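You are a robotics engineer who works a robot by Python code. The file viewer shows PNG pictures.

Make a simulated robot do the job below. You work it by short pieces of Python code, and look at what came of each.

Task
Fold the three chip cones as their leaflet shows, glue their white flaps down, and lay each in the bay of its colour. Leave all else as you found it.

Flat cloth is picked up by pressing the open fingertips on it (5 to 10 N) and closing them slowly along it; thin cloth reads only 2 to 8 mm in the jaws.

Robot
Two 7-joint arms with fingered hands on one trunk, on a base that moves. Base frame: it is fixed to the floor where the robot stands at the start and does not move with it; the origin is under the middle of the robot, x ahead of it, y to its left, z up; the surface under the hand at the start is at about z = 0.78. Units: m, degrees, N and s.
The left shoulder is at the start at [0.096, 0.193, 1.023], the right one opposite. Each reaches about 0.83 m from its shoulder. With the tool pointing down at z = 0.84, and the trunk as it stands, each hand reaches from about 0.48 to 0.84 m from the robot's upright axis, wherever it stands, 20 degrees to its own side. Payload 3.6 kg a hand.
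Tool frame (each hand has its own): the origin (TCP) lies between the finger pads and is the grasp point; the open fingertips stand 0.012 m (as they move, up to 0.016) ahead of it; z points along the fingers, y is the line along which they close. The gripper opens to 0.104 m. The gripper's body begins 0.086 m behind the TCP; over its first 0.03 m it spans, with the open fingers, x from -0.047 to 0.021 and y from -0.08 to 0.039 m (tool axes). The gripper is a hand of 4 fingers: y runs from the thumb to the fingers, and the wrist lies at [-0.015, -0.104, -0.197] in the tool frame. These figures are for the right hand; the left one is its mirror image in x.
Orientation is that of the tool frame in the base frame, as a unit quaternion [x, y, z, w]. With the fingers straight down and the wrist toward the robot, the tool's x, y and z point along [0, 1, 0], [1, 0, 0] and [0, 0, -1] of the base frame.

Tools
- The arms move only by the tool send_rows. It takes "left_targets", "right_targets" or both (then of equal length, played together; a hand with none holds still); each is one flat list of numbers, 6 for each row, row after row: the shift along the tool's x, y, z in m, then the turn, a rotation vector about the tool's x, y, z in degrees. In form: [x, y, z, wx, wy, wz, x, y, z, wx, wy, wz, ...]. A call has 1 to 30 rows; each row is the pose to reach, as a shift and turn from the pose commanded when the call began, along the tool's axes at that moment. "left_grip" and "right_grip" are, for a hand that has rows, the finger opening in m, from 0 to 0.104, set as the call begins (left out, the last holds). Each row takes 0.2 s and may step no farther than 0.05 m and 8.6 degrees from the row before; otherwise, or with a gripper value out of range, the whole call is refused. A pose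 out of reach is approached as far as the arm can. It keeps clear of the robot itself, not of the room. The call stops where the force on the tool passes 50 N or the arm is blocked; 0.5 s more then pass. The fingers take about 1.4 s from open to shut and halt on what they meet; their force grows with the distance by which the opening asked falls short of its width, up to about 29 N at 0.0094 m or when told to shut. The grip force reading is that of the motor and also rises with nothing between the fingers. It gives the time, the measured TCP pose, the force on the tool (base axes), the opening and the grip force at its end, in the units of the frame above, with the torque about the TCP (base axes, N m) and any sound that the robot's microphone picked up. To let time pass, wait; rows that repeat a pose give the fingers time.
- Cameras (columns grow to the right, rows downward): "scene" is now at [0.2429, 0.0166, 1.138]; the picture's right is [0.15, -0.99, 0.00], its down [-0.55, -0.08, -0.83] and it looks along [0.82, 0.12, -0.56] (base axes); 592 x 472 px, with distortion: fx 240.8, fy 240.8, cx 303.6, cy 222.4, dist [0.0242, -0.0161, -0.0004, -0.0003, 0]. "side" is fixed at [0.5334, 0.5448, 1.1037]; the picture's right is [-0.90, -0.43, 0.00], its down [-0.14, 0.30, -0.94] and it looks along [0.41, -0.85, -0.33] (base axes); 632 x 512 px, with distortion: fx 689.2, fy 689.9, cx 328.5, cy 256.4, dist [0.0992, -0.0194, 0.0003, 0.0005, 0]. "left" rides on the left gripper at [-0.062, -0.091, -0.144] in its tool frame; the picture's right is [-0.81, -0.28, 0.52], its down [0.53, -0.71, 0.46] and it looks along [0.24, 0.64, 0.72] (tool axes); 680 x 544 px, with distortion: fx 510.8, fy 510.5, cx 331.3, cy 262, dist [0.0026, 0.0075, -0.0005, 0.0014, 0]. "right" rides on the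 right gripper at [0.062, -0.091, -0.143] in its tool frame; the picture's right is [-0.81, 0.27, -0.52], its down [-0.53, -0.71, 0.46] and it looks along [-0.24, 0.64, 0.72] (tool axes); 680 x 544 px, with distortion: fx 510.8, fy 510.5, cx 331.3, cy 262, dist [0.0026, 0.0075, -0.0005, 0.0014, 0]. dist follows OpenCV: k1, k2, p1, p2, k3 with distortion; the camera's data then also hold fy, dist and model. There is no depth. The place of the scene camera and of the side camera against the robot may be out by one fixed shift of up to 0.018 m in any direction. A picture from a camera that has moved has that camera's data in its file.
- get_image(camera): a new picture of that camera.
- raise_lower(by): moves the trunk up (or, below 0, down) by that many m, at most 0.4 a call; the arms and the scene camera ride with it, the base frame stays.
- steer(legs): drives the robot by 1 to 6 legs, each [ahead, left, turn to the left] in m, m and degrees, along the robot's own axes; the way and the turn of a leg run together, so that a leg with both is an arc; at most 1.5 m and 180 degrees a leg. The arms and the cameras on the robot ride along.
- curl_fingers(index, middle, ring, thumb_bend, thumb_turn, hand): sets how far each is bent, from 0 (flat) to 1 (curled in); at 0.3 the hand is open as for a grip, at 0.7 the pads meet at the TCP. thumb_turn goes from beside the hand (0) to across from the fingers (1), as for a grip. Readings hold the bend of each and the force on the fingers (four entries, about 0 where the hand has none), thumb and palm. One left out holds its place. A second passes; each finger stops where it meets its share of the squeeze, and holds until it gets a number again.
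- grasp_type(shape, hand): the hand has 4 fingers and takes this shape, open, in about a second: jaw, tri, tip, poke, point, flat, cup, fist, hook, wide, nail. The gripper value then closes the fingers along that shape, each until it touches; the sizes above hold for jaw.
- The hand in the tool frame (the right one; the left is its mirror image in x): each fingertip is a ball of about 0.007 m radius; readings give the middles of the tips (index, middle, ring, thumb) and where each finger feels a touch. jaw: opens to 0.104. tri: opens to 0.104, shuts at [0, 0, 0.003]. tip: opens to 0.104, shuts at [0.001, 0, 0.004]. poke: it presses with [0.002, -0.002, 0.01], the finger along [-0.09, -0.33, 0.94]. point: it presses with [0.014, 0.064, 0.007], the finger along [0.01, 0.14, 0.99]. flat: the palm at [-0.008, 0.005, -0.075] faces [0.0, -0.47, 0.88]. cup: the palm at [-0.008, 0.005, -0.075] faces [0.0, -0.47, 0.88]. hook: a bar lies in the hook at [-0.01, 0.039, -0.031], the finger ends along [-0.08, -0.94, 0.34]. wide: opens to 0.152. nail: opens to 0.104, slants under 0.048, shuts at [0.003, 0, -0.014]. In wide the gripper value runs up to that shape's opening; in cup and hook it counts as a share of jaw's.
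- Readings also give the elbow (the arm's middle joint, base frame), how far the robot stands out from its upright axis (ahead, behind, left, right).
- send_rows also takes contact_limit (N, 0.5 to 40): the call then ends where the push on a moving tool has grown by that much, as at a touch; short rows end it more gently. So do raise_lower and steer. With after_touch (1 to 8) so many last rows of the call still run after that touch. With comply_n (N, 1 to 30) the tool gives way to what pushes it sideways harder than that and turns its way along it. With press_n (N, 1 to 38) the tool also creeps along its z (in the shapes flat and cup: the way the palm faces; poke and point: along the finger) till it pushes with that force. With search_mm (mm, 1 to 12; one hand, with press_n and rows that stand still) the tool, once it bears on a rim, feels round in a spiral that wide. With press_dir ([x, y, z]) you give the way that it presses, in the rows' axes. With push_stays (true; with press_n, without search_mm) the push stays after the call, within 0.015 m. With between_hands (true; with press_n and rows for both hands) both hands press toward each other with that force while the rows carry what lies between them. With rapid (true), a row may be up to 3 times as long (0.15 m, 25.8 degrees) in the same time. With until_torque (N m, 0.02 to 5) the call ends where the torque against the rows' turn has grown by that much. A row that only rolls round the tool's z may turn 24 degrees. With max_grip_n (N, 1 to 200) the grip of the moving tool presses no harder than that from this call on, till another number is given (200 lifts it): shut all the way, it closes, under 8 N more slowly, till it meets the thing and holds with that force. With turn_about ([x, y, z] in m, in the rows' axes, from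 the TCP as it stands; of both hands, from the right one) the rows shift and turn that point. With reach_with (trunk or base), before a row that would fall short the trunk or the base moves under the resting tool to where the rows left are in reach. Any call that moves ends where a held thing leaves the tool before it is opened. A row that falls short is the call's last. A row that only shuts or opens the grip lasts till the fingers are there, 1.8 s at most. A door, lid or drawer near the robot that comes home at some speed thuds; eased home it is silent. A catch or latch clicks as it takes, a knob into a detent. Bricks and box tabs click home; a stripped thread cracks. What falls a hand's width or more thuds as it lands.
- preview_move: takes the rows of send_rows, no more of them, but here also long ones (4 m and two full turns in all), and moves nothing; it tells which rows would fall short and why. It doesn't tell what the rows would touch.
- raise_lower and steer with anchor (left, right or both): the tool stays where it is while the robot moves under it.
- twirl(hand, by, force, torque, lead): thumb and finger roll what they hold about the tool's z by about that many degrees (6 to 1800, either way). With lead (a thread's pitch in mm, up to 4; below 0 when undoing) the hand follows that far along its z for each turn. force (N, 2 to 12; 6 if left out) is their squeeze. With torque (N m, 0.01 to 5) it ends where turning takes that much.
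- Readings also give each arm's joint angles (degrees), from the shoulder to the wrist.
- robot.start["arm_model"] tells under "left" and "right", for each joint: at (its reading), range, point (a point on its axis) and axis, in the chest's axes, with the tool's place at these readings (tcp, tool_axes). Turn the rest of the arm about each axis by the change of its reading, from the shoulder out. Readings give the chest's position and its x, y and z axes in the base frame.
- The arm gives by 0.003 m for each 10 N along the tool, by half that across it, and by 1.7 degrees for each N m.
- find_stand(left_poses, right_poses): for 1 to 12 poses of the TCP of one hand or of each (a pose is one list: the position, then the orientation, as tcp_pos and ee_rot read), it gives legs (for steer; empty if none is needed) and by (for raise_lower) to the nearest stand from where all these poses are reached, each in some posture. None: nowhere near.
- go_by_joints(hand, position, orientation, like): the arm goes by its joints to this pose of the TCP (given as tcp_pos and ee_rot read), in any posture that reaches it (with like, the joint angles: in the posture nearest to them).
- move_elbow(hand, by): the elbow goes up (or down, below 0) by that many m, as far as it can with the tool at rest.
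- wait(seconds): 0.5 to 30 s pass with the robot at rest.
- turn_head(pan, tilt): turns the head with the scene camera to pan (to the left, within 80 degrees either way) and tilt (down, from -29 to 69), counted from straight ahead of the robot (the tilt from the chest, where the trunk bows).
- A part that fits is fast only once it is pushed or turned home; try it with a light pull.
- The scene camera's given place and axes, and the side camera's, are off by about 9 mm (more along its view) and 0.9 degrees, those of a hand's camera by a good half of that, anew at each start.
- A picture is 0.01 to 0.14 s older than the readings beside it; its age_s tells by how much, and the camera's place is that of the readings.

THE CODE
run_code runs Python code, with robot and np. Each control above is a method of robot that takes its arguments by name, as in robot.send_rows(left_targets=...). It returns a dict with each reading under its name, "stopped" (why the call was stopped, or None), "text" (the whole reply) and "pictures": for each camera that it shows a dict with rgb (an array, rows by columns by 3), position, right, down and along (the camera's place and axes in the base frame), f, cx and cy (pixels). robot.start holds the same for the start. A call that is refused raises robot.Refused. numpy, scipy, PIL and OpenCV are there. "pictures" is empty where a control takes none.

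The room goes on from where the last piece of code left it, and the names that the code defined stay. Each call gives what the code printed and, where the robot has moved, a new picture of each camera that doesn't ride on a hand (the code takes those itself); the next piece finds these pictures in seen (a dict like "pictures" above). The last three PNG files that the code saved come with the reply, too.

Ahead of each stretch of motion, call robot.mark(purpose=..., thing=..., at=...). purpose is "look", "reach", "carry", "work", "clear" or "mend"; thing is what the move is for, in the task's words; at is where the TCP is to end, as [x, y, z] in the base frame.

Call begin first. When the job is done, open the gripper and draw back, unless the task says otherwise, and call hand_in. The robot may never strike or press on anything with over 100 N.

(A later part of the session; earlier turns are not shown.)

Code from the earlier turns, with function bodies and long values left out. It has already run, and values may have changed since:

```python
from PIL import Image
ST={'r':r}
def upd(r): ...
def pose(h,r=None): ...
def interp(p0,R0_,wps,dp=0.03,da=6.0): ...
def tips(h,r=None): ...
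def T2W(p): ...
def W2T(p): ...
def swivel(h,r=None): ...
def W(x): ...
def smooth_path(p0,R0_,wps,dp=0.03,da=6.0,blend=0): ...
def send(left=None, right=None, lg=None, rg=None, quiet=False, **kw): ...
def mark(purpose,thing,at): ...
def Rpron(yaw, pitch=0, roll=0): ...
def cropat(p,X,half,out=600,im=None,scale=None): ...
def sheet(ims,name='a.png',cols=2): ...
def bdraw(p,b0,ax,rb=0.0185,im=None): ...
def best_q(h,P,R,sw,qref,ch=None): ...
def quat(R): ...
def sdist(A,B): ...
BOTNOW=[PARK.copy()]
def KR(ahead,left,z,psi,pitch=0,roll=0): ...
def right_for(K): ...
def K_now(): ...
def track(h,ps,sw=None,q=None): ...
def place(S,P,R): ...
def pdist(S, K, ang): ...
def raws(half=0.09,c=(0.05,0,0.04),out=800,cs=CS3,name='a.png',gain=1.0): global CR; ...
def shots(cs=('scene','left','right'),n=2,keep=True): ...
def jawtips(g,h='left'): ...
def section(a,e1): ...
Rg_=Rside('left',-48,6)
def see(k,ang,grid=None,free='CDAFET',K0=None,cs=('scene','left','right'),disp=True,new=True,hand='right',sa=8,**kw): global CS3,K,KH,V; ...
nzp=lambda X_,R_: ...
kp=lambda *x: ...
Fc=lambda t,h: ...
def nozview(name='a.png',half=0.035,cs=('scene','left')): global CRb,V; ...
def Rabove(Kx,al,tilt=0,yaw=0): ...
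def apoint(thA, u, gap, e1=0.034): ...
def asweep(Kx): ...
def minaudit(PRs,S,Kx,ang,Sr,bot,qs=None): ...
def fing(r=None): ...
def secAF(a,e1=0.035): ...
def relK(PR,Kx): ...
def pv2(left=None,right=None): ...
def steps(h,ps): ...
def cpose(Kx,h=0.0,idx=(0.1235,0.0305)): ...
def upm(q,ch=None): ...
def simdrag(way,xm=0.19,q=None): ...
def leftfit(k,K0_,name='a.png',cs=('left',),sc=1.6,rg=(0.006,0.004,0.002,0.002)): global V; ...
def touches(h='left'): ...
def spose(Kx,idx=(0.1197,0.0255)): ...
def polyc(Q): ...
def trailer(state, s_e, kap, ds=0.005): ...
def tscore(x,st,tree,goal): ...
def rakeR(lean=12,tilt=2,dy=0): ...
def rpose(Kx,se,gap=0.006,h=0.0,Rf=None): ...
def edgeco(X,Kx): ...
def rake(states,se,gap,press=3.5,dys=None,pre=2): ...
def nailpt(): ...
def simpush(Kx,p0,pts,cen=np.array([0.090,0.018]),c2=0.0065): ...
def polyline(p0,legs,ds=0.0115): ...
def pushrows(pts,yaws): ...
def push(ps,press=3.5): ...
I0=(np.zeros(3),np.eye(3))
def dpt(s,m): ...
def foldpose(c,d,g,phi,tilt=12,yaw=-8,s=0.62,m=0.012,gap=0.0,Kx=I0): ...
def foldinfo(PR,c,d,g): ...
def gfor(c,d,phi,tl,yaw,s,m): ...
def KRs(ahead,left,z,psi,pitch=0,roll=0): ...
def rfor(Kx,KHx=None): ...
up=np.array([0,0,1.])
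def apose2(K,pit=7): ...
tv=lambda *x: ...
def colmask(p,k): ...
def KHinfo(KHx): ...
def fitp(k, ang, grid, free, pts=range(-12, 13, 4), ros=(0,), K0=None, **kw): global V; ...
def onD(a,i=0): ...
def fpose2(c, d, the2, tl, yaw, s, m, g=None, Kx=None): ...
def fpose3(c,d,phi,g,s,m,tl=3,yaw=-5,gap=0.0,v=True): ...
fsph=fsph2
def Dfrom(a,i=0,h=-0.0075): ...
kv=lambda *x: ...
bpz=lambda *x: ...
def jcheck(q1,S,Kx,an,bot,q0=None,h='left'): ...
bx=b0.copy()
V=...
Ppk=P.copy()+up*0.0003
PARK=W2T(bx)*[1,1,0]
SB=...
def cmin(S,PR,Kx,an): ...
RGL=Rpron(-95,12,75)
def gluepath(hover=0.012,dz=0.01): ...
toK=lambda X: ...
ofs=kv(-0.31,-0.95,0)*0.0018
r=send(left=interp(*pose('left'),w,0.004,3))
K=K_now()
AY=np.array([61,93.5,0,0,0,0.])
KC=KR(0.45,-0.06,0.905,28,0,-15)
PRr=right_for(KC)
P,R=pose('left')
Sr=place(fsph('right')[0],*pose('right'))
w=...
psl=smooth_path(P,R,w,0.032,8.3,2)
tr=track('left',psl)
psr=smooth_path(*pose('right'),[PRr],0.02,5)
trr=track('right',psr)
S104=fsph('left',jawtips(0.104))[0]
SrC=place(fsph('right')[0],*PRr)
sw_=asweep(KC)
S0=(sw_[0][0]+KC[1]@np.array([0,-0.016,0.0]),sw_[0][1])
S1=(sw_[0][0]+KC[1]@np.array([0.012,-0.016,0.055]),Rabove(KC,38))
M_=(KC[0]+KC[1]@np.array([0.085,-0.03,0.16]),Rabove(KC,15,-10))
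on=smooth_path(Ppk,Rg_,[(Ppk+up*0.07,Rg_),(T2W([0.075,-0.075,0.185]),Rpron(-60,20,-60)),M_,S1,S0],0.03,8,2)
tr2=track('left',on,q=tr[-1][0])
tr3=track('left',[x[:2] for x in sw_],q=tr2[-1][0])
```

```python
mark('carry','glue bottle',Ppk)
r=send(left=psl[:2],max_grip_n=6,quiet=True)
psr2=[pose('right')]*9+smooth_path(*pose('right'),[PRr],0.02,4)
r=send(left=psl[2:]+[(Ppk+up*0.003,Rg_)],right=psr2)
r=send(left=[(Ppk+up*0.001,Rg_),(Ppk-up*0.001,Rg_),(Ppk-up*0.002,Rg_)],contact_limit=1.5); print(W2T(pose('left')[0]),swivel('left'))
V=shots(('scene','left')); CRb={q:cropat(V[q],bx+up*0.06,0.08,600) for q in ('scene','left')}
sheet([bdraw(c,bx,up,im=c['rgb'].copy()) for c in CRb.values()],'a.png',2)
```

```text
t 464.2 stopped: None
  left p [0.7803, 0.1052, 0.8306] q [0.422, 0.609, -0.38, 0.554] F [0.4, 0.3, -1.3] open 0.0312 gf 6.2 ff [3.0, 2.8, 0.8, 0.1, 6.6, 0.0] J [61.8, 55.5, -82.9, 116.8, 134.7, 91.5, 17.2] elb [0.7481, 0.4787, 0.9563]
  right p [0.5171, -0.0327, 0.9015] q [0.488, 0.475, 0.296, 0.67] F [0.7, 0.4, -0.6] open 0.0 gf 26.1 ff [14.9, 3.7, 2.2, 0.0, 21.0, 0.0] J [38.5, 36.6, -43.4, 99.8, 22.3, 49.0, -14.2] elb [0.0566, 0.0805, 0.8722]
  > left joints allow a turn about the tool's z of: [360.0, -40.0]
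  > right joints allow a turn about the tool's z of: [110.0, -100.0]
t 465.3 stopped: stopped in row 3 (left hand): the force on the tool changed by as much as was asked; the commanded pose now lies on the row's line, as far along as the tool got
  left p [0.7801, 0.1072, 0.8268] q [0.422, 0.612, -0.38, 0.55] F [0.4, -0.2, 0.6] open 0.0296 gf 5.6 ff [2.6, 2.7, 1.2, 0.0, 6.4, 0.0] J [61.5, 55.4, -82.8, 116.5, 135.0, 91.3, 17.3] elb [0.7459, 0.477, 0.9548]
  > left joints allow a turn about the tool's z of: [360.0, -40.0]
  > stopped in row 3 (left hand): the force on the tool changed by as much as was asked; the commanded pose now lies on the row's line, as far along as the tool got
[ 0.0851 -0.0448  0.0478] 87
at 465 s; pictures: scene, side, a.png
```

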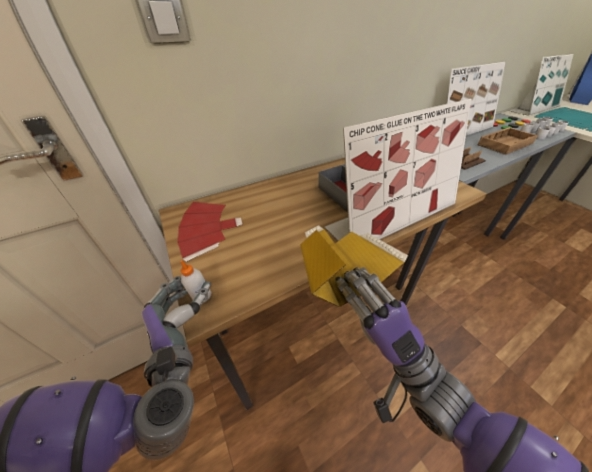

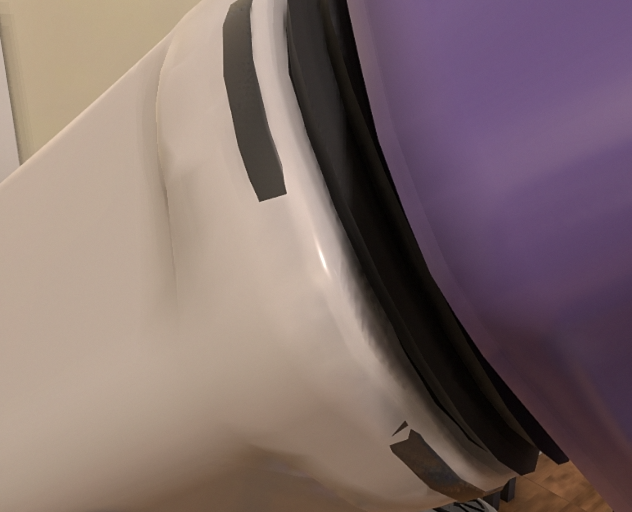

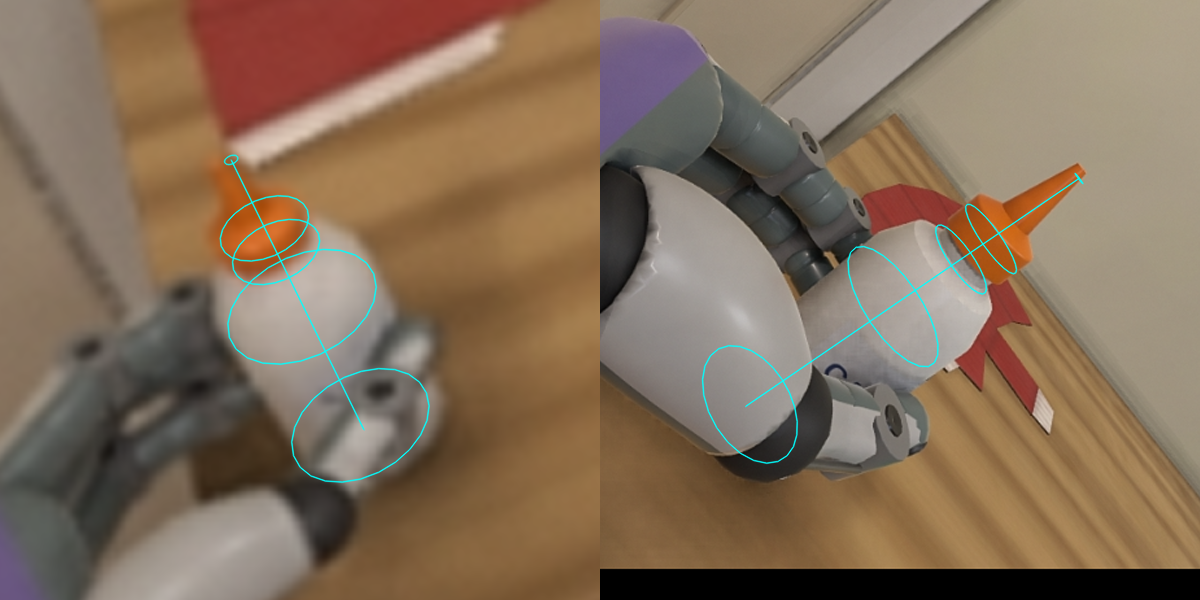

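```python
a=see('yellow',AY,free='CDAE',disp=False,cs=('scene','right')); KC=K; sw_=asweep(KC); SrC=place(fsph('right')[0],*pose('right'))
P,R=pose('left'); Pb,Rb=T2W([0.085,-0.06,0.175]),Rpron(-60,20,-60)
ps0=smooth_path(P,R,[(P+up*0.06,R),(Pb,Rb)],0.025,7,1); tr0=track('left',ps0); qb=tr0[-1][0]; print(tr0[-1],minaudit(ps0,S104,KC,a,SrC,PARK))
M_=(KC[0]+KC[1]@np.array([0.075,-0.035,0.165]),Rabove(KC,27))
S0=(sw_[0][0]+KC[1]@np.array([0,-0.018,0.002]),sw_[0][1]); S1=(sw_[0][0]+KC[1]@np.array([0.01,-0.018,0.05]),Rabove(KC,40))
for sw in (50,65,80,95):
    qm=best_q('left',*M_,sw,np.array([100,30,-60,100,85,-80,0]))
    if qm is None: continue
    ps=smooth_path(*M_,[S1,S0],0.03,7,1); tr=track('left',ps+[x[:2] for x in sw_]+[(KC[0]+KC[1]@np.array([0.042,0.01,0.06]),Rabove(KC,-22))],q=qm)
    print(sw,qm.round(),*jcheck(qm,S104,KC,a,PARK,qb),tr[len(ps)][0].round(),tr[-1][0].round(),round(max(e for q,e in tr),4))
print(minaudit(ps,S104,KC,a,SrC,PARK))
```

```text
fit [46, 90] inl 0.99 ang {'C': 62.0, 'D': 93.7, 'A': -3.5, 'F': 0.0, 'E': 1.3, 'T': 0.0} sd [0.6 0.4 0.2 0.8 1.2 1.  0.6]
in hand (array([0.0321, 0.0068, 0.0006]), array([-4.7,  6. ,  3.8]))
(array([ 76.6908,  75.7398, -82.4827, 135.5844, 140.1044,  71.8462, -18.1036]), np.float64(1.0887273995068568e-05)) {'table': 0.033, 'wall': 0.33, 'leaf': 0.37, 'tray': 0.424, 'bottle': 0.032, 'cone': 0.155, 'right': 0.213}
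50 [ 112.   12.  -45.   88.   74. -106.    4.] {'table': 0.138, 'wall': 0.33, 'leaf': 0.182, 'tray': 0.333, 'bottle': 0.052, 'cone': 0.026, 'right': 0.068} dev 0.066 sink 0.000 [ 109.   -3.  -61.   67.   65. -103.    1.] [ 61.  35. -32. 125.  64. -48.  -9.] 0.0001
65 [120.  18. -58.  88.  84. -95.   6.] {'table': 0.138, 'wall': 0.33, 'leaf': 0.182, 'tray': 0.333, 'bottle': 0.052, 'cone': 0.022, 'right': 0.068} dev 0.062 sink 0.000 [116.  -0. -73.  67.  78. -96.   4.] [ 75.  47. -51. 125.  63. -32.   3.] 0.0001
80 [130.  22. -73.  88.  95. -84.   6.] {'table': 0.138, 'wall': 0.33, 'leaf': 0.182, 'tray': 0.327, 'bottle': 0.052, 'cone': 0.021, 'right': 0.068} dev 0.060 sink 0.000 [124.   1. -86.  67.  90. -87.   5.] [ 91.  53. -71. 125.  56. -21.  17.] 0.0001
95 [140.  24. -88.  88. 106. -74.   4.] {'table': 0.138, 'wall': 0.33, 'leaf': 0.18, 'tray': 0.317, 'bottle': 0.052, 'cone': 0.019, 'right': 0.067} dev 0.061 sink 0.000 [132.   1. -99.  67. 103. -78.   4.] [104.  54. -86. 125.  43. -15.  34.] 0.0002
{'table': 0.164, 'wall': 0.479, 'leaf': 0.123, 'tray': 0.273, 'bottle': 0.277, 'cone': 0.004, 'right': 0.044}
at 465 s; pictures: none, as the robot has not moved
```

```python
print([cmin(S104,x,KC,a) for x in ps])
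M_=(KC[0]+KC[1]@np.array([0.075,-0.04,0.18]),Rabove(KC,27)); qm=best_q('left',*M_,72,np.array([100,30,-60,100,85,-80,0])); m=jcheck(qm,S104,KC,a,PARK,qb); print(m)
S0=(sw_[0][0]+KC[1]@np.array([0,-0.024,0.0]),sw_[0][1]); S1=(sw_[0][0]+KC[1]@np.array([0.01,-0.028,0.05]),Rabove(KC,40))
ps=smooth_path(*M_,[S1,S0],0.03,7,1); cl=[cmin(S104,x,KC,a) for x in ps]; print(cl)
if m[0]['cone']>0.025 and min(c[2] for c in cl)>0.007:
    mark('clear','glue bottle',Pb)
    r=send(left=[(P,R)]*2+ps0,lg=0.104,max_grip_n=20); BOTNOW[0]=PARK.copy()
    mark('reach','yellow chip cone',S0[0])
    r=upd(robot.go_by_joints(hand='left',position=W(M_[0]),orientation=quat(M_[1]),like=qm.round(1).tolist())); print(r['left_joint angles'])
    r=send(left=smooth_path(*pose('left'),[S1,S0],0.03,7,1)); print(r['left_fingertips'])
    a=see('yellow',a,free='CDAE'); print(toK(tips('left')))
```

```text
[('D', 38, 0.092), ('D', 38, 0.073), ('D', 38, 0.057), ('F', 9, 0.038), ('F', 9, 0.014), ('F', 9, 0.004)]
({'table': 0.138, 'wall': 0.33, 'leaf': 0.188, 'tray': 0.333, 'bottle': 0.052, 'cone': 0.029, 'right': 0.077}, 'dev 0.063 sink 0.000')
[('D', 38, 0.103), ('D', 38, 0.081), ('D', 38, 0.063), ('F', 9, 0.042), ('F', 9, 0.019), ('F', 9, 0.01)]
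t 469.8 stopped: None
  left p [0.774, 0.0936, 0.9531] q [0.674, 0.463, -0.249, 0.52] F [0.2, 0.5, -0.7] open 0.1011 gf 0.0 ff [0.1, 0.1, 0.1, 0.0, 0.0, 0.0] J [75.6, 75.8, -81.4, 135.5, 139.7, 71.7, -17.8] elb [0.7731, 0.535, 1.0588]
  > left joints allow a turn about the tool's z of: [300.0, -20.0]
[126.0, 19.8, -64.4, 86.4, 90.2, -91.4, 5.9]
t 475.3 stopped: None
  left p [0.4893, -0.1037, 0.952] q [0.937, -0.239, 0.064, -0.246] F [-0.3, 0.3, -0.7] open 0.1011 gf 0.1 ff [0.0, 0.0, 0.0, 0.0, 0.0, 0.0] J [123.5, -4.3, -83.8, 58.9, 88.8, -88.8, 1.1] elb [0.6132, 0.1473, 1.1424]
  > left joints allow a turn about the tool's z of: [30.0, -80.0]
[[-0.0062, 0.0571, 0.0034], [0.0105, 0.0581, 0.0041], [0.0277, 0.06, -0.0001], [0.0003, -0.0596, 0.002]]
fit [43, 32, 91] inl 0.99 ang {'C': 61.6, 'D': 94.9, 'A': -3.0, 'F': 0.0, 'E': 1.3, 'T': 0.0} sd [0.6 0.4 0.1 0.8 1.5 1.  0.6]
in hand (array([0.0325, 0.0068, 0.0003]), array([-4.9,  6.5,  4.2]))
[[ 0.0359 -0.1175 -0.0142]
 [ 0.0526 -0.1178 -0.0153]
 [ 0.0698 -0.1221 -0.0135]
 [ 0.042  -0.0361  0.0694]]
at 475 s; pictures: scene, side, a.png
```

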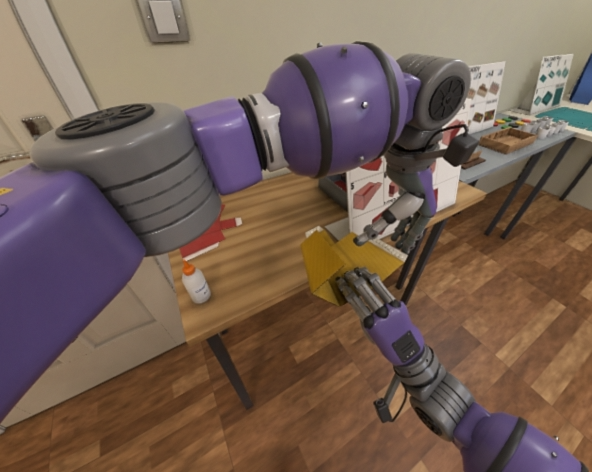

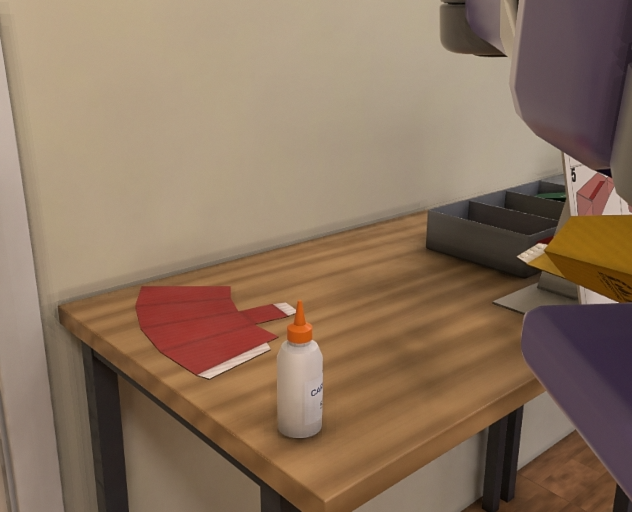

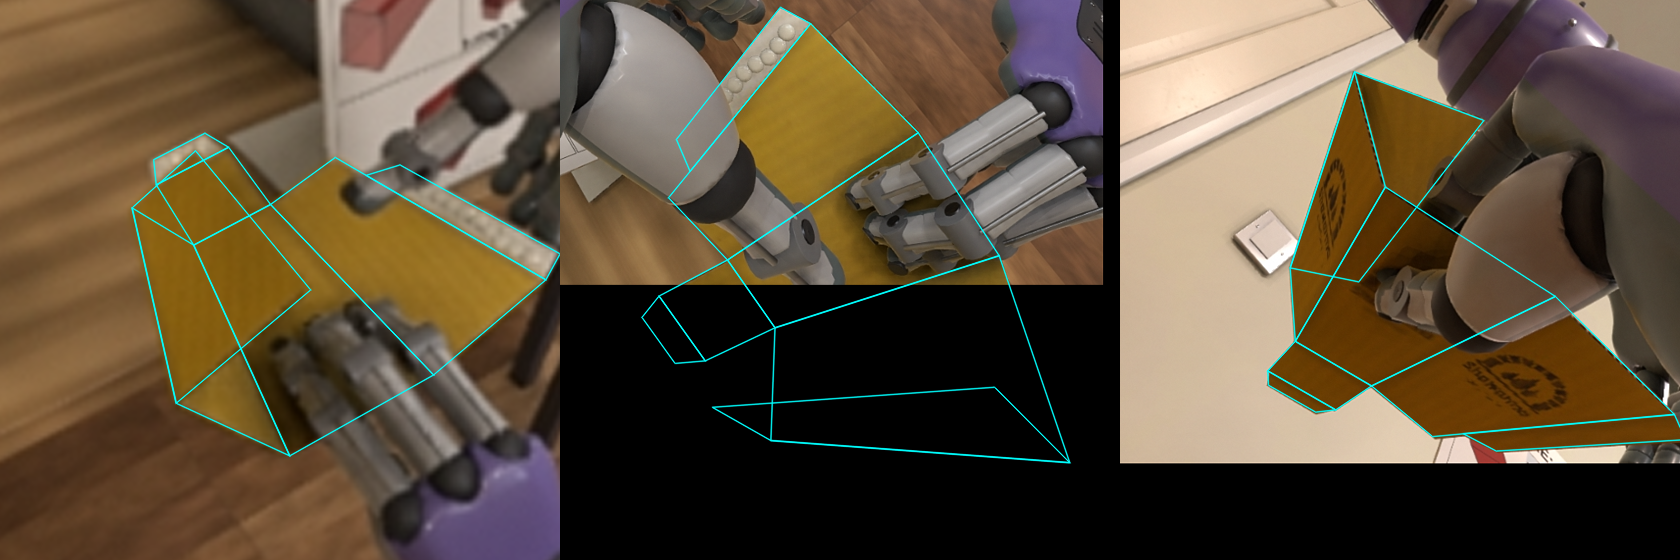

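```python
KC=K; IT=np.array(ST['r']['left_fingertips'][0]); Sl=fsph('left')[0]; wps=[]
for thA,u,al,e1,gp in ((0,0.069,46,0.036,0.005),(15,0.069,44,0.036,0.004),(30,0.068,39,0.036,0.003),(45,0.068,30,0.035,0.002),(60,0.068,20,0.035,0.002),(72,0.068,11,0.035,0.001),(83,0.068,2,0.035,0.001)):
    R_=Rabove(KC,al); wps.append((KC[0]+KC[1]@apoint(thA,u,gp,e1)-R_@IT,R_)); print(thA,cmin(Sl[30:],wps[-1],KC,[62,94,thA,0,0,0]),end=' ')
ps=interp(*pose('left'),wps,0.014,6); print(len(ps))
mark('work','yellow chip cone',wps[-1][0])
r=send(left=ps); print(r['left_touch'],r['right_finger forces'])
a=see('yellow',[62,94,82,0,0,0],grid=dict(A=range(70,95,5),F=(0,15,30)),free='CDAF',c=(0.05,0,0.04),half=0.1,sa=5)
print(toK(tips('left')),toK(tips('right')),section(a,0.035),secAF(a))
```

```text
0 ('D', 8, 0.015) 15 ('D', 8, 0.016) 30 ('D', 8, 0.016) 45 ('D', 8, 0.018) 60 ('D', 8, 0.021) 72 ('D', 8, 0.019) 83 ('D', 8, 0.013) 14
t 478.6 stopped: None
  left p [0.5333, -0.0177, 0.97] q [0.962, -0.244, -0.034, 0.116] F [0.0, -0.8, 0.1] open 0.1052 gf 0.0 ff [0.5, 0.1, 0.0, 0.0, 0.1, 0.0] J [105.0, 42.5, -70.1, 119.6, 72.7, -53.8, 15.0] elb [0.7822, 0.3356, 1.073]
  > left joints allow a turn about the tool's z of: [190.0, -150.0]
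[[-0.0071, 0.05, -0.0052], None, None, None] [15.2, 4.2, 2.5, 0.0, 21.9, 0.0]
coarse [(2383, [62.0, 94.0, 90.0, 15.0, 0.0, 0.0]), (2389, [62.0, 94.0, 85.0, 30.0, 0.0, 0.0]), (2504, [62.0, 94.0, 90.0, 30.0, 0.0, 0.0])]
fit [21, 52, 63] inl 0.98 ang {'C': 61.3, 'D': 95.1, 'A': 82.6, 'F': 49.4, 'E': 0.0, 'T': 0.0} sd [0.6 0.4 0.2 0.9 0.9 1.  5. ]
in hand (array([0.0317, 0.0069, 0.0002]), array([-4.7,  5.4,  3.3]))
[[ 0.0342 -0.051   0.0663]
 [ 0.0502 -0.0504  0.0648]
 [ 0.0674 -0.0525  0.0685]
 [ 0.0401  0.067   0.0727]] [[ 0.0353  0.0134  0.0024]
 [ 0.0351 -0.0042  0.0035]
 [ 0.0336 -0.02    0.0044]
 [ 0.0342  0.006  -0.0074]] (array([0.059, 0.053]), array([0.005, 0.075])) (array([-0.0373,  0.0597]), array([-0.0273,  0.0708]))
at 479 s; pictures: scene, side, a.png
```

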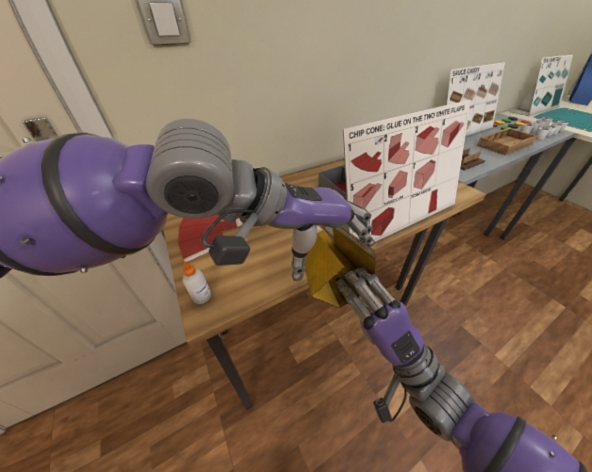

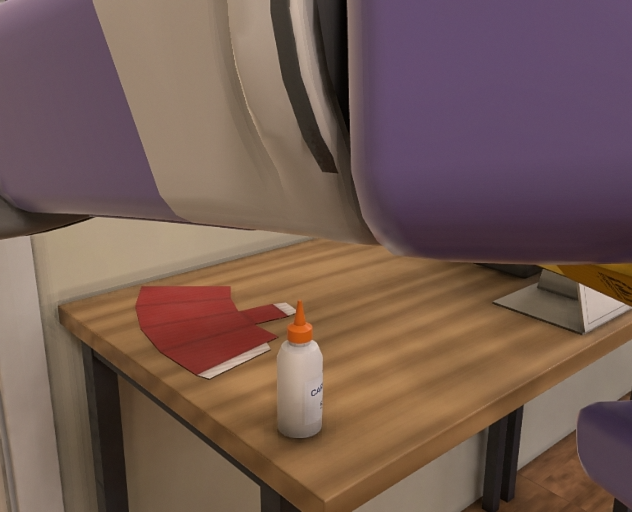

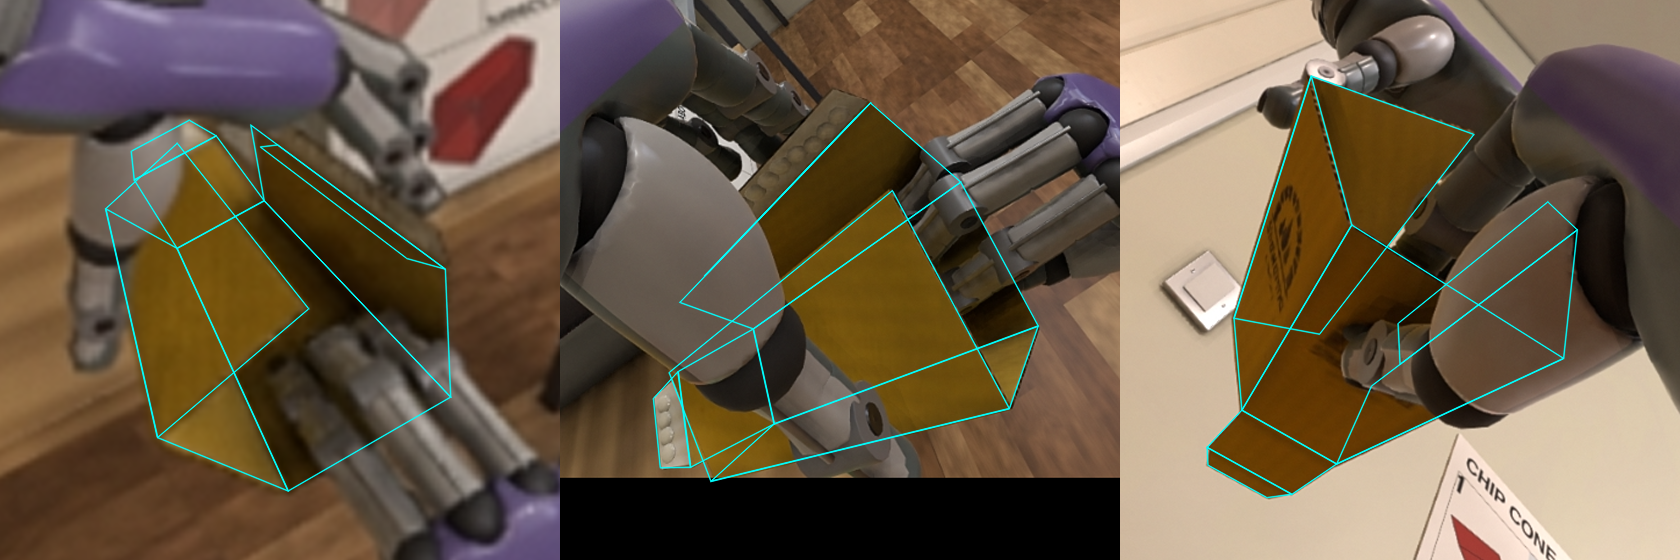

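```python
a[3]=0; KC=K; IT=np.array(ST['r']['left_fingertips'][0]); Sl=fsph('left')[0]
ipz=lambda X,al,Kx=None:((Kx or K)[0]+(Kx or K)[1]@np.array(X)-Rabove(Kx or K,al)@IT,Rabove(Kx or K,al))
wps=[ipz((0.035,-0.043,0.069),-3),ipz((0.035,-0.0400,0.0735),-17)]
ps=interp(*pose('left'),wps,0.01,5); print([cmin(Sl[30:],x,KC,[62,95,0,0,0,0]) for x in ps])
mark('work','yellow chip cone',wps[-1][0])
r=send(left=ps); print(r['left_touch'])
r=upd(robot.curl_fingers(hand='left',thumb_bend=0.55)); print(r['time_s'],r['left_fingertips'])
a=see('yellow',[88,95,88,0,0,0],grid=dict(C=range(80,97,4),D=range(85,105,4),A=(84,88,92)),free='CDA',c=(0.04,0,0.04),half=0.075,sa=4)
fing(); print(section(a,0.035),secAF(a))
raws(half=0.06,c=(0.035,0,0.05),gain=1.6,name='b.png',cs=('scene','left'))
```

```text
[('D', 8, 0.011), ('D', 8, 0.011), ('C', 8, 0.008), ('C', 8, 0.008), ('C', 7, 0.009)]
t 480.1 stopped: None
  left p [0.5372, -0.0112, 0.9555] q [0.928, -0.236, -0.064, 0.282] F [-0.4, -0.9, 1.1] open 0.1013 gf 0.0 ff [1.4, 0.1, 0.1, 0.1, 0.1, 0.0] J [90.9, 52.4, -68.2, 126.1, 58.9, -28.4, 14.8] elb [0.7878, 0.4038, 1.0296]
  > left joints allow a turn about the tool's z of: [0.0, -90.0]
[[-0.007, 0.0478, -0.0009], None, None, None]
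481.4 [[-0.0056, 0.0458, 0.006], [0.0105, 0.0581, 0.0041], [0.0277, 0.06, -0.0001], [-0.0057, -0.0291, 0.0028]]
coarse [(2120, [84.0, 93.0, 92.0, 0.0, 0.0, 0.0]), (2120, [84.0, 89.0, 92.0, 0.0, 0.0, 0.0]), (2124, [84.0, 85.0, 92.0, 0.0, 0.0, 0.0])]
fit [19, 55, 55] inl 0.99 ang {'C': 83.3, 'D': 93.7, 'A': 91.2, 'F': 0.0, 'E': 0.0, 'T': 0.0} sd [0.6 0.4 0.2 0.8 1.2 1.2]
in hand (array([0.0324, 0.0074, 0.0013]), array([-1.6,  4.5,  3.9]))
  left bend [0.38, 0.3, 0.3, 0.5, 0.97] ff [2.8, 0.0, 0.1, 0.0, 0.1, 0.0] tips in K [[0.034, -0.027, 0.0698], [0.0496, -0.0391, 0.0751], [0.0668, -0.0405, 0.0795], [0.0376, 0.0453, 0.0504]] touch [[-0.0074, 0.0399, 0.0015], None, None, None]
  right bend [0.71, 0.71, 0.72, 0.69, 1.0] ff [16.4, 3.3, 9.2, 0.0, 23.1, 0.0] tips in K [[0.0364, 0.0138, 0.0034], [0.0353, -0.0038, 0.0046], [0.032, -0.0196, 0.0044], [0.0348, 0.0064, -0.0064]] touch [[0.0067, -0.0023, 0.0025], [-0.0103, -0.0029, 0.0029], [-0.0342, 0.0197, -0.0207], [-0.0004, -0.0044, 0.003]]
(array([0.037, 0.06 ]), array([-0.021,  0.061])) (array([-0.0283,  0.06  ]), array([-0.028 ,  0.0753]))
at 481 s; pictures: scene, side, a.png, b.png
```

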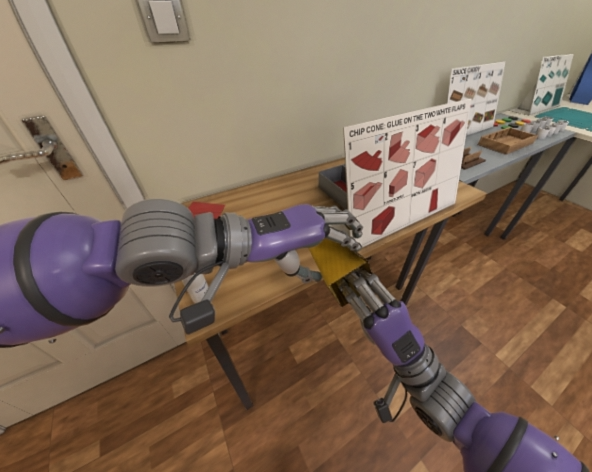

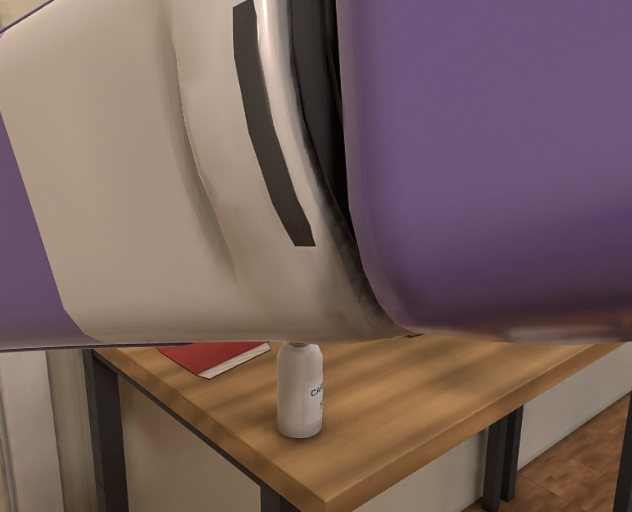

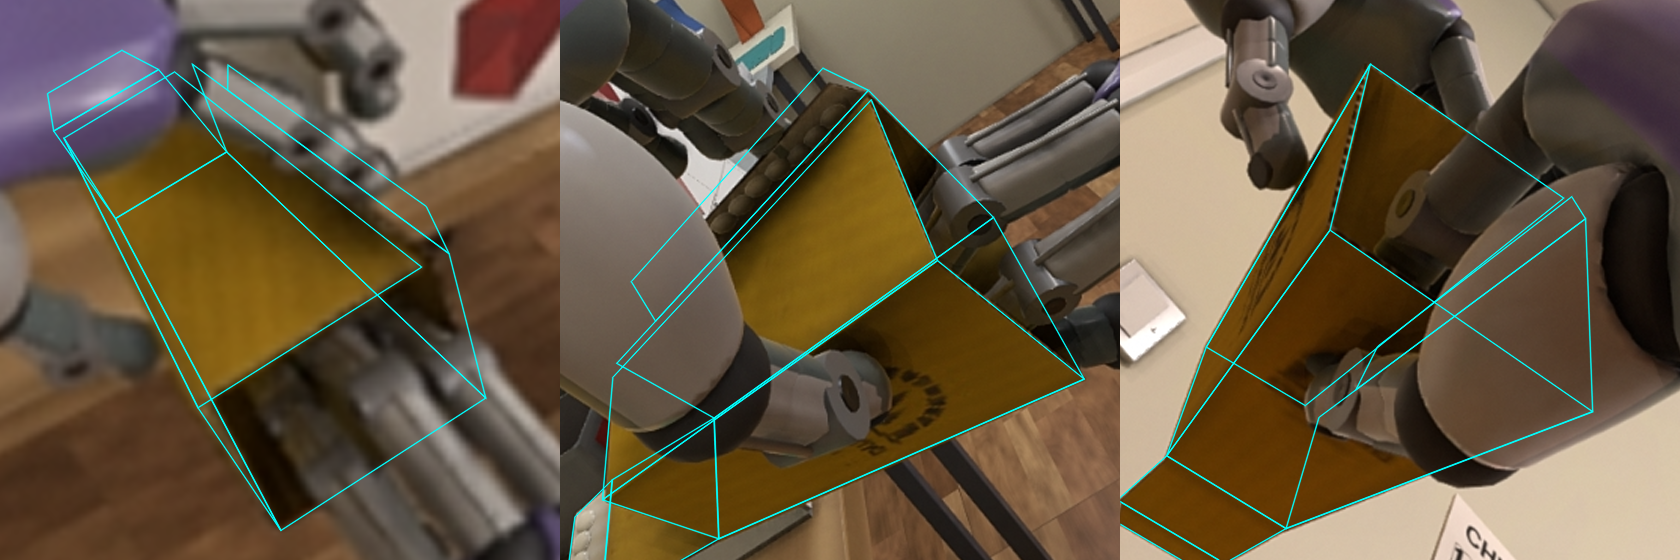

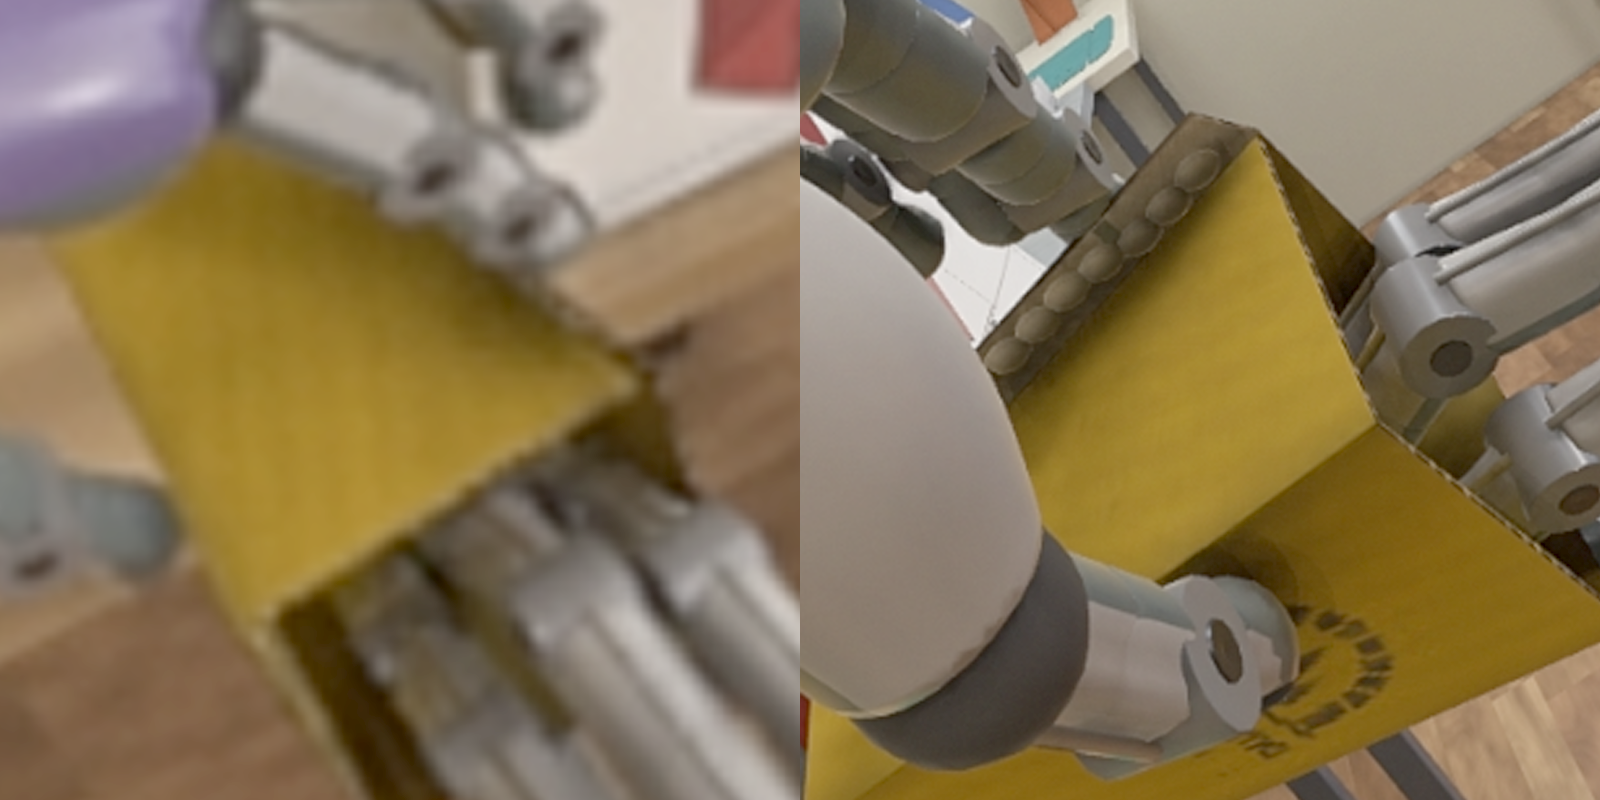

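```python
mark('work','long white flap',pose('left')[0])
r=upd(robot.curl_fingers(hand='left',index=0.37,thumb_bend=0.57)); print(r['time_s'],r['left_fingertips'])
a=see('yellow',[90,94,90,45,0,0],grid=dict(C=range(84,97,3),D=range(88,100,3),A=(87,90,93)),free='CDA',c=(0.04,0,0.04),half=0.075,sa=4,disp=False)
fing(); print(section(a,0.035),secAF(a))
raws(half=0.06,c=(0.035,0,0.05),gain=1.6,name='b.png',cs=('scene','left'))
Ph,Rh_=relK(pose('right'),K)
for b in (0.30,0.34,0.38,0.42,0.46):
    tp=np.array(r['right_fingertips']); tp[2]=[-0.028,0.060-0.131*(b-0.3),0.0]; S_,tg_=fsph('right',tp); Sx=place(S_[tg_==2],Ph,Rh_); d=pdist(Sx,I0,[89.4,89.4,89.4,89.4,0,0]); print(b,Sx[-1,:3].round(4),'D',d['D'].round(4)[4:],'A',d['A'].min().round(4))
```

```text
482.6 [[-0.0061, 0.0527, 0.0039], [0.0105, 0.0581, 0.0041], [0.0277, 0.06, -0.0001], [-0.0055, -0.0271, 0.0033]]
coarse [(1389, [87.0, 97.0, 93.0, 45.0, 0.0, 0.0]), (1390, [84.0, 97.0, 93.0, 45.0, 0.0, 0.0]), (1390, [87.0, 94.0, 93.0, 45.0, 0.0, 0.0])]
fit [24, 59, 56] inl 0.95 ang {'C': 84.8, 'D': 93.7, 'A': 96.2, 'F': 45.0, 'E': 0.0, 'T': 0.0} sd [0.6 0.4 0.2 0.7 0.7 0.5]
in hand (array([0.0325, 0.0075, 0.0011]), array([-2.4,  4.9,  3.4]))
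  left bend [0.33, 0.3, 0.3, 0.5, 0.97] ff [1.4, 0.0, 0.0, 0.0, 0.1, 0.0] tips in K [[0.0338, -0.0325, 0.0718], [0.0501, -0.0384, 0.0731], [0.0673, -0.0397, 0.0775], [0.0373, 0.044, 0.0493]] touch [[-0.0078, 0.0454, -0.0008], None, None, None]
  right bend [0.71, 0.71, 0.72, 0.69, 1.0] ff [16.1, 3.2, 4.8, 0.0, 22.8, 0.1] tips in K [[0.0364, 0.0139, 0.0032], [0.0355, -0.0037, 0.0043], [0.0325, -0.0195, 0.004], [0.0367, 0.0069, -0.007]] touch [[0.0071, -0.0021, 0.0033], [-0.0104, -0.0032, 0.0036], [-0.027, -0.0048, -0.0008], [0.0003, -0.0039, 0.002]]
(array([0.035, 0.06 ]), array([-0.022,  0.06 ])) (array([-0.023 ,  0.0595]), array([-0.0112,  0.0689]))
0.3 [ 0.0286 -0.0169  0.0625] D [ 0.0124  0.0044 -0.0026 -0.0065 -0.0073 -0.0074] A 0.0052
0.34 [ 0.0291 -0.0172  0.0573] D [ 0.0123  0.0048 -0.001  -0.004  -0.0036 -0.0031] A 0.005
0.38 [ 0.0295 -0.0175  0.0521] D [ 0.0121  0.0053  0.001  -0.0012  0.0003  0.0019] A 0.0049
0.42 [ 0.0299 -0.0178  0.0469] D [0.0121 0.0063 0.0036 0.002  0.0044 0.0069] A 0.0046
0.46 [ 0.0304 -0.0181  0.0417] D [0.0122 0.0078 0.0064 0.0054 0.0086 0.0119] A 0.0043
at 483 s; pictures: scene, side, b.png
```

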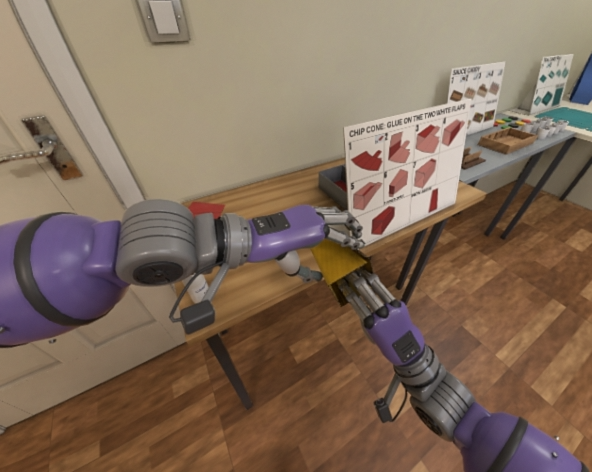

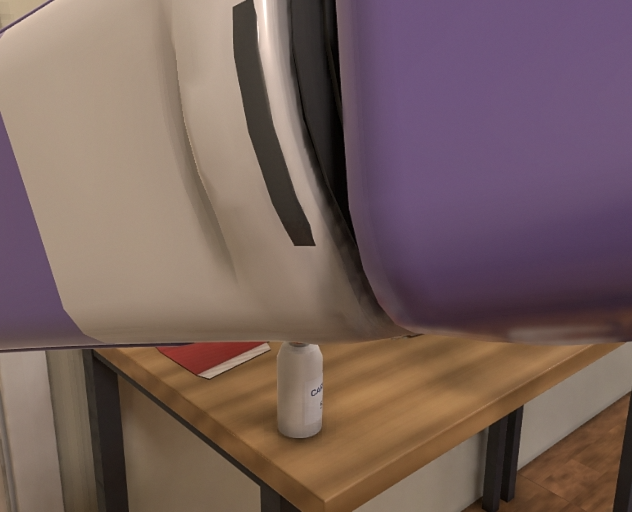

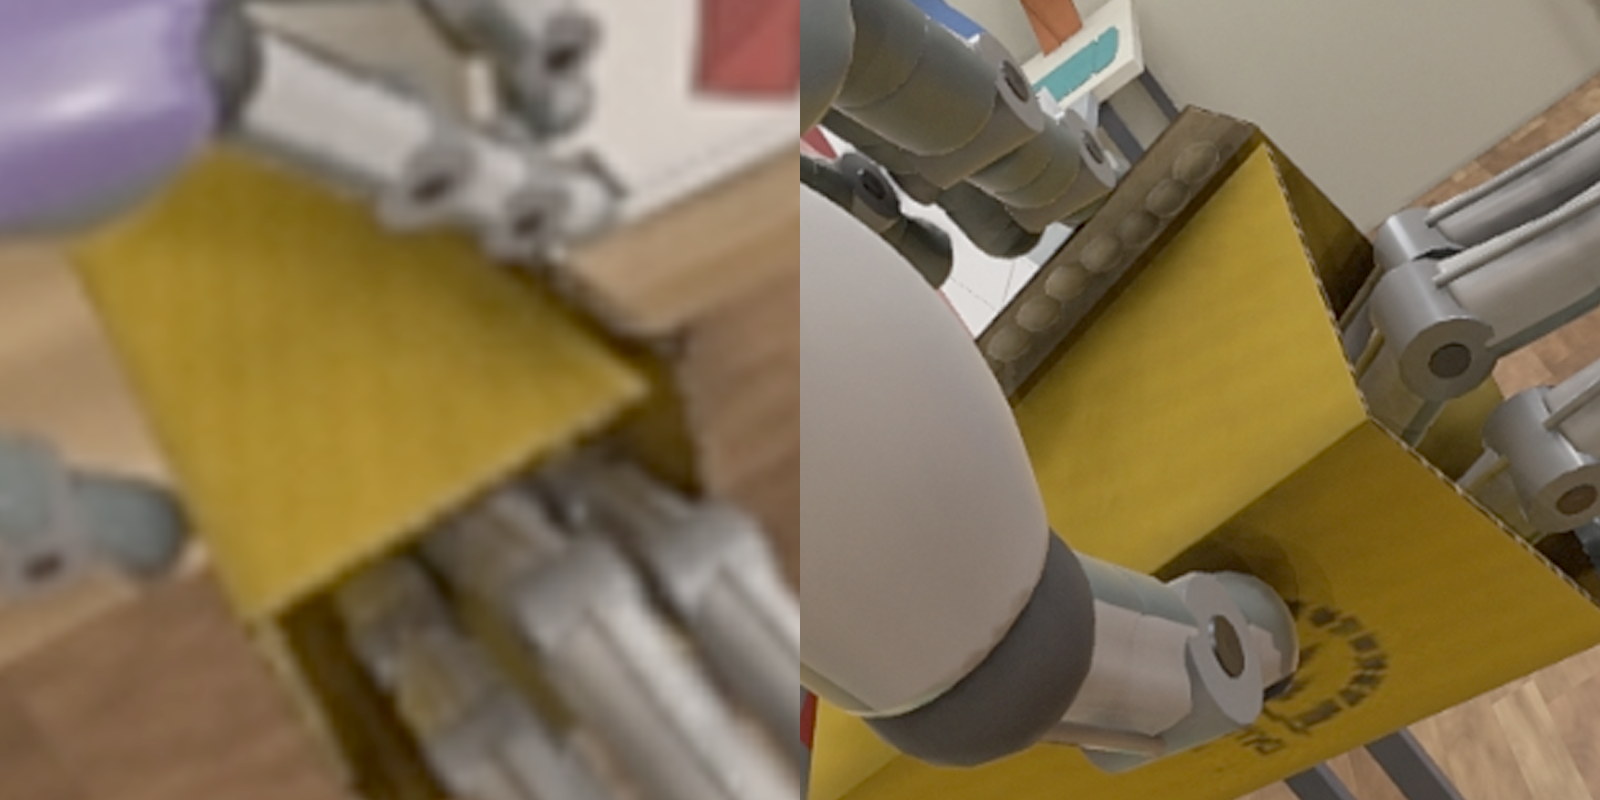

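```python
r=upd(robot.curl_fingers(hand='left',thumb_bend=0.60)); print(r['time_s'],r['left_fingertips'])
a=see('yellow',[90,94,90,35,0,0],grid=dict(C=range(84,97,3),D=range(88,100,3)),free='CD',c=(0.04,0,0.04),half=0.075,sa=4,disp=False)
fing(); print(section(a,0.035),secAF(a))
raws(half=0.06,c=(0.035,0,0.05),gain=1.6,name='b.png',cs=('scene','left'))
```

```text
483.6 [[-0.0063, 0.0492, 0.0063], [0.0105, 0.0581, 0.0041], [0.0277, 0.06, -0.0001], [-0.0055, -0.0217, 0.0042]]
coarse [(1463, [90.0, 97.0, 90.0, 35.0, 0.0, 0.0]), (1463, [90.0, 94.0, 90.0, 35.0, 0.0, 0.0]), (1464, [90.0, 91.0, 90.0, 35.0, 0.0, 0.0])]
fit [20, 56, 52] inl 0.88 ang {'C': 89.3, 'D': 93.7, 'A': 90.0, 'F': 35.0, 'E': 0.0, 'T': 0.0} sd [0.7 0.5 0.2 0.8 1.4]
in hand (array([0.0326, 0.0069, 0.0008]), array([-2.4,  5. ,  3.6]))
  left bend [0.35, 0.3, 0.3, 0.47, 0.98] ff [1.9, 0.0, 0.1, 0.0, 0.7, 0.1] tips in K [[0.0331, -0.0303, 0.0691], [0.0495, -0.0388, 0.0738], [0.0667, -0.0401, 0.0783], [0.0368, 0.038, 0.0501]] touch [[-0.0069, 0.0421, -0.0009], None, None, [-0.0054, -0.0156, 0.0058]]
  right bend [0.71, 0.71, 0.72, 0.69, 1.0] ff [16.3, 3.4, 6.3, 0.1, 22.6, 0.1] tips in K [[0.0364, 0.0133, 0.003], [0.0355, -0.0043, 0.0041], [0.0325, -0.0201, 0.0038], [0.0357, 0.0068, -0.0066]] touch [[0.0056, -0.0016, 0.0031], [-0.0107, -0.0034, 0.0014], [-0.0358, 0.0178, -0.019], [0.0001, -0.0035, 0.003]]
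(array([0.03, 0.06]), array([-0.027,  0.056])) (array([-0.0295,  0.06  ]), array([-0.0209,  0.0724]))
at 484 s; pictures: scene, side, b.png
```

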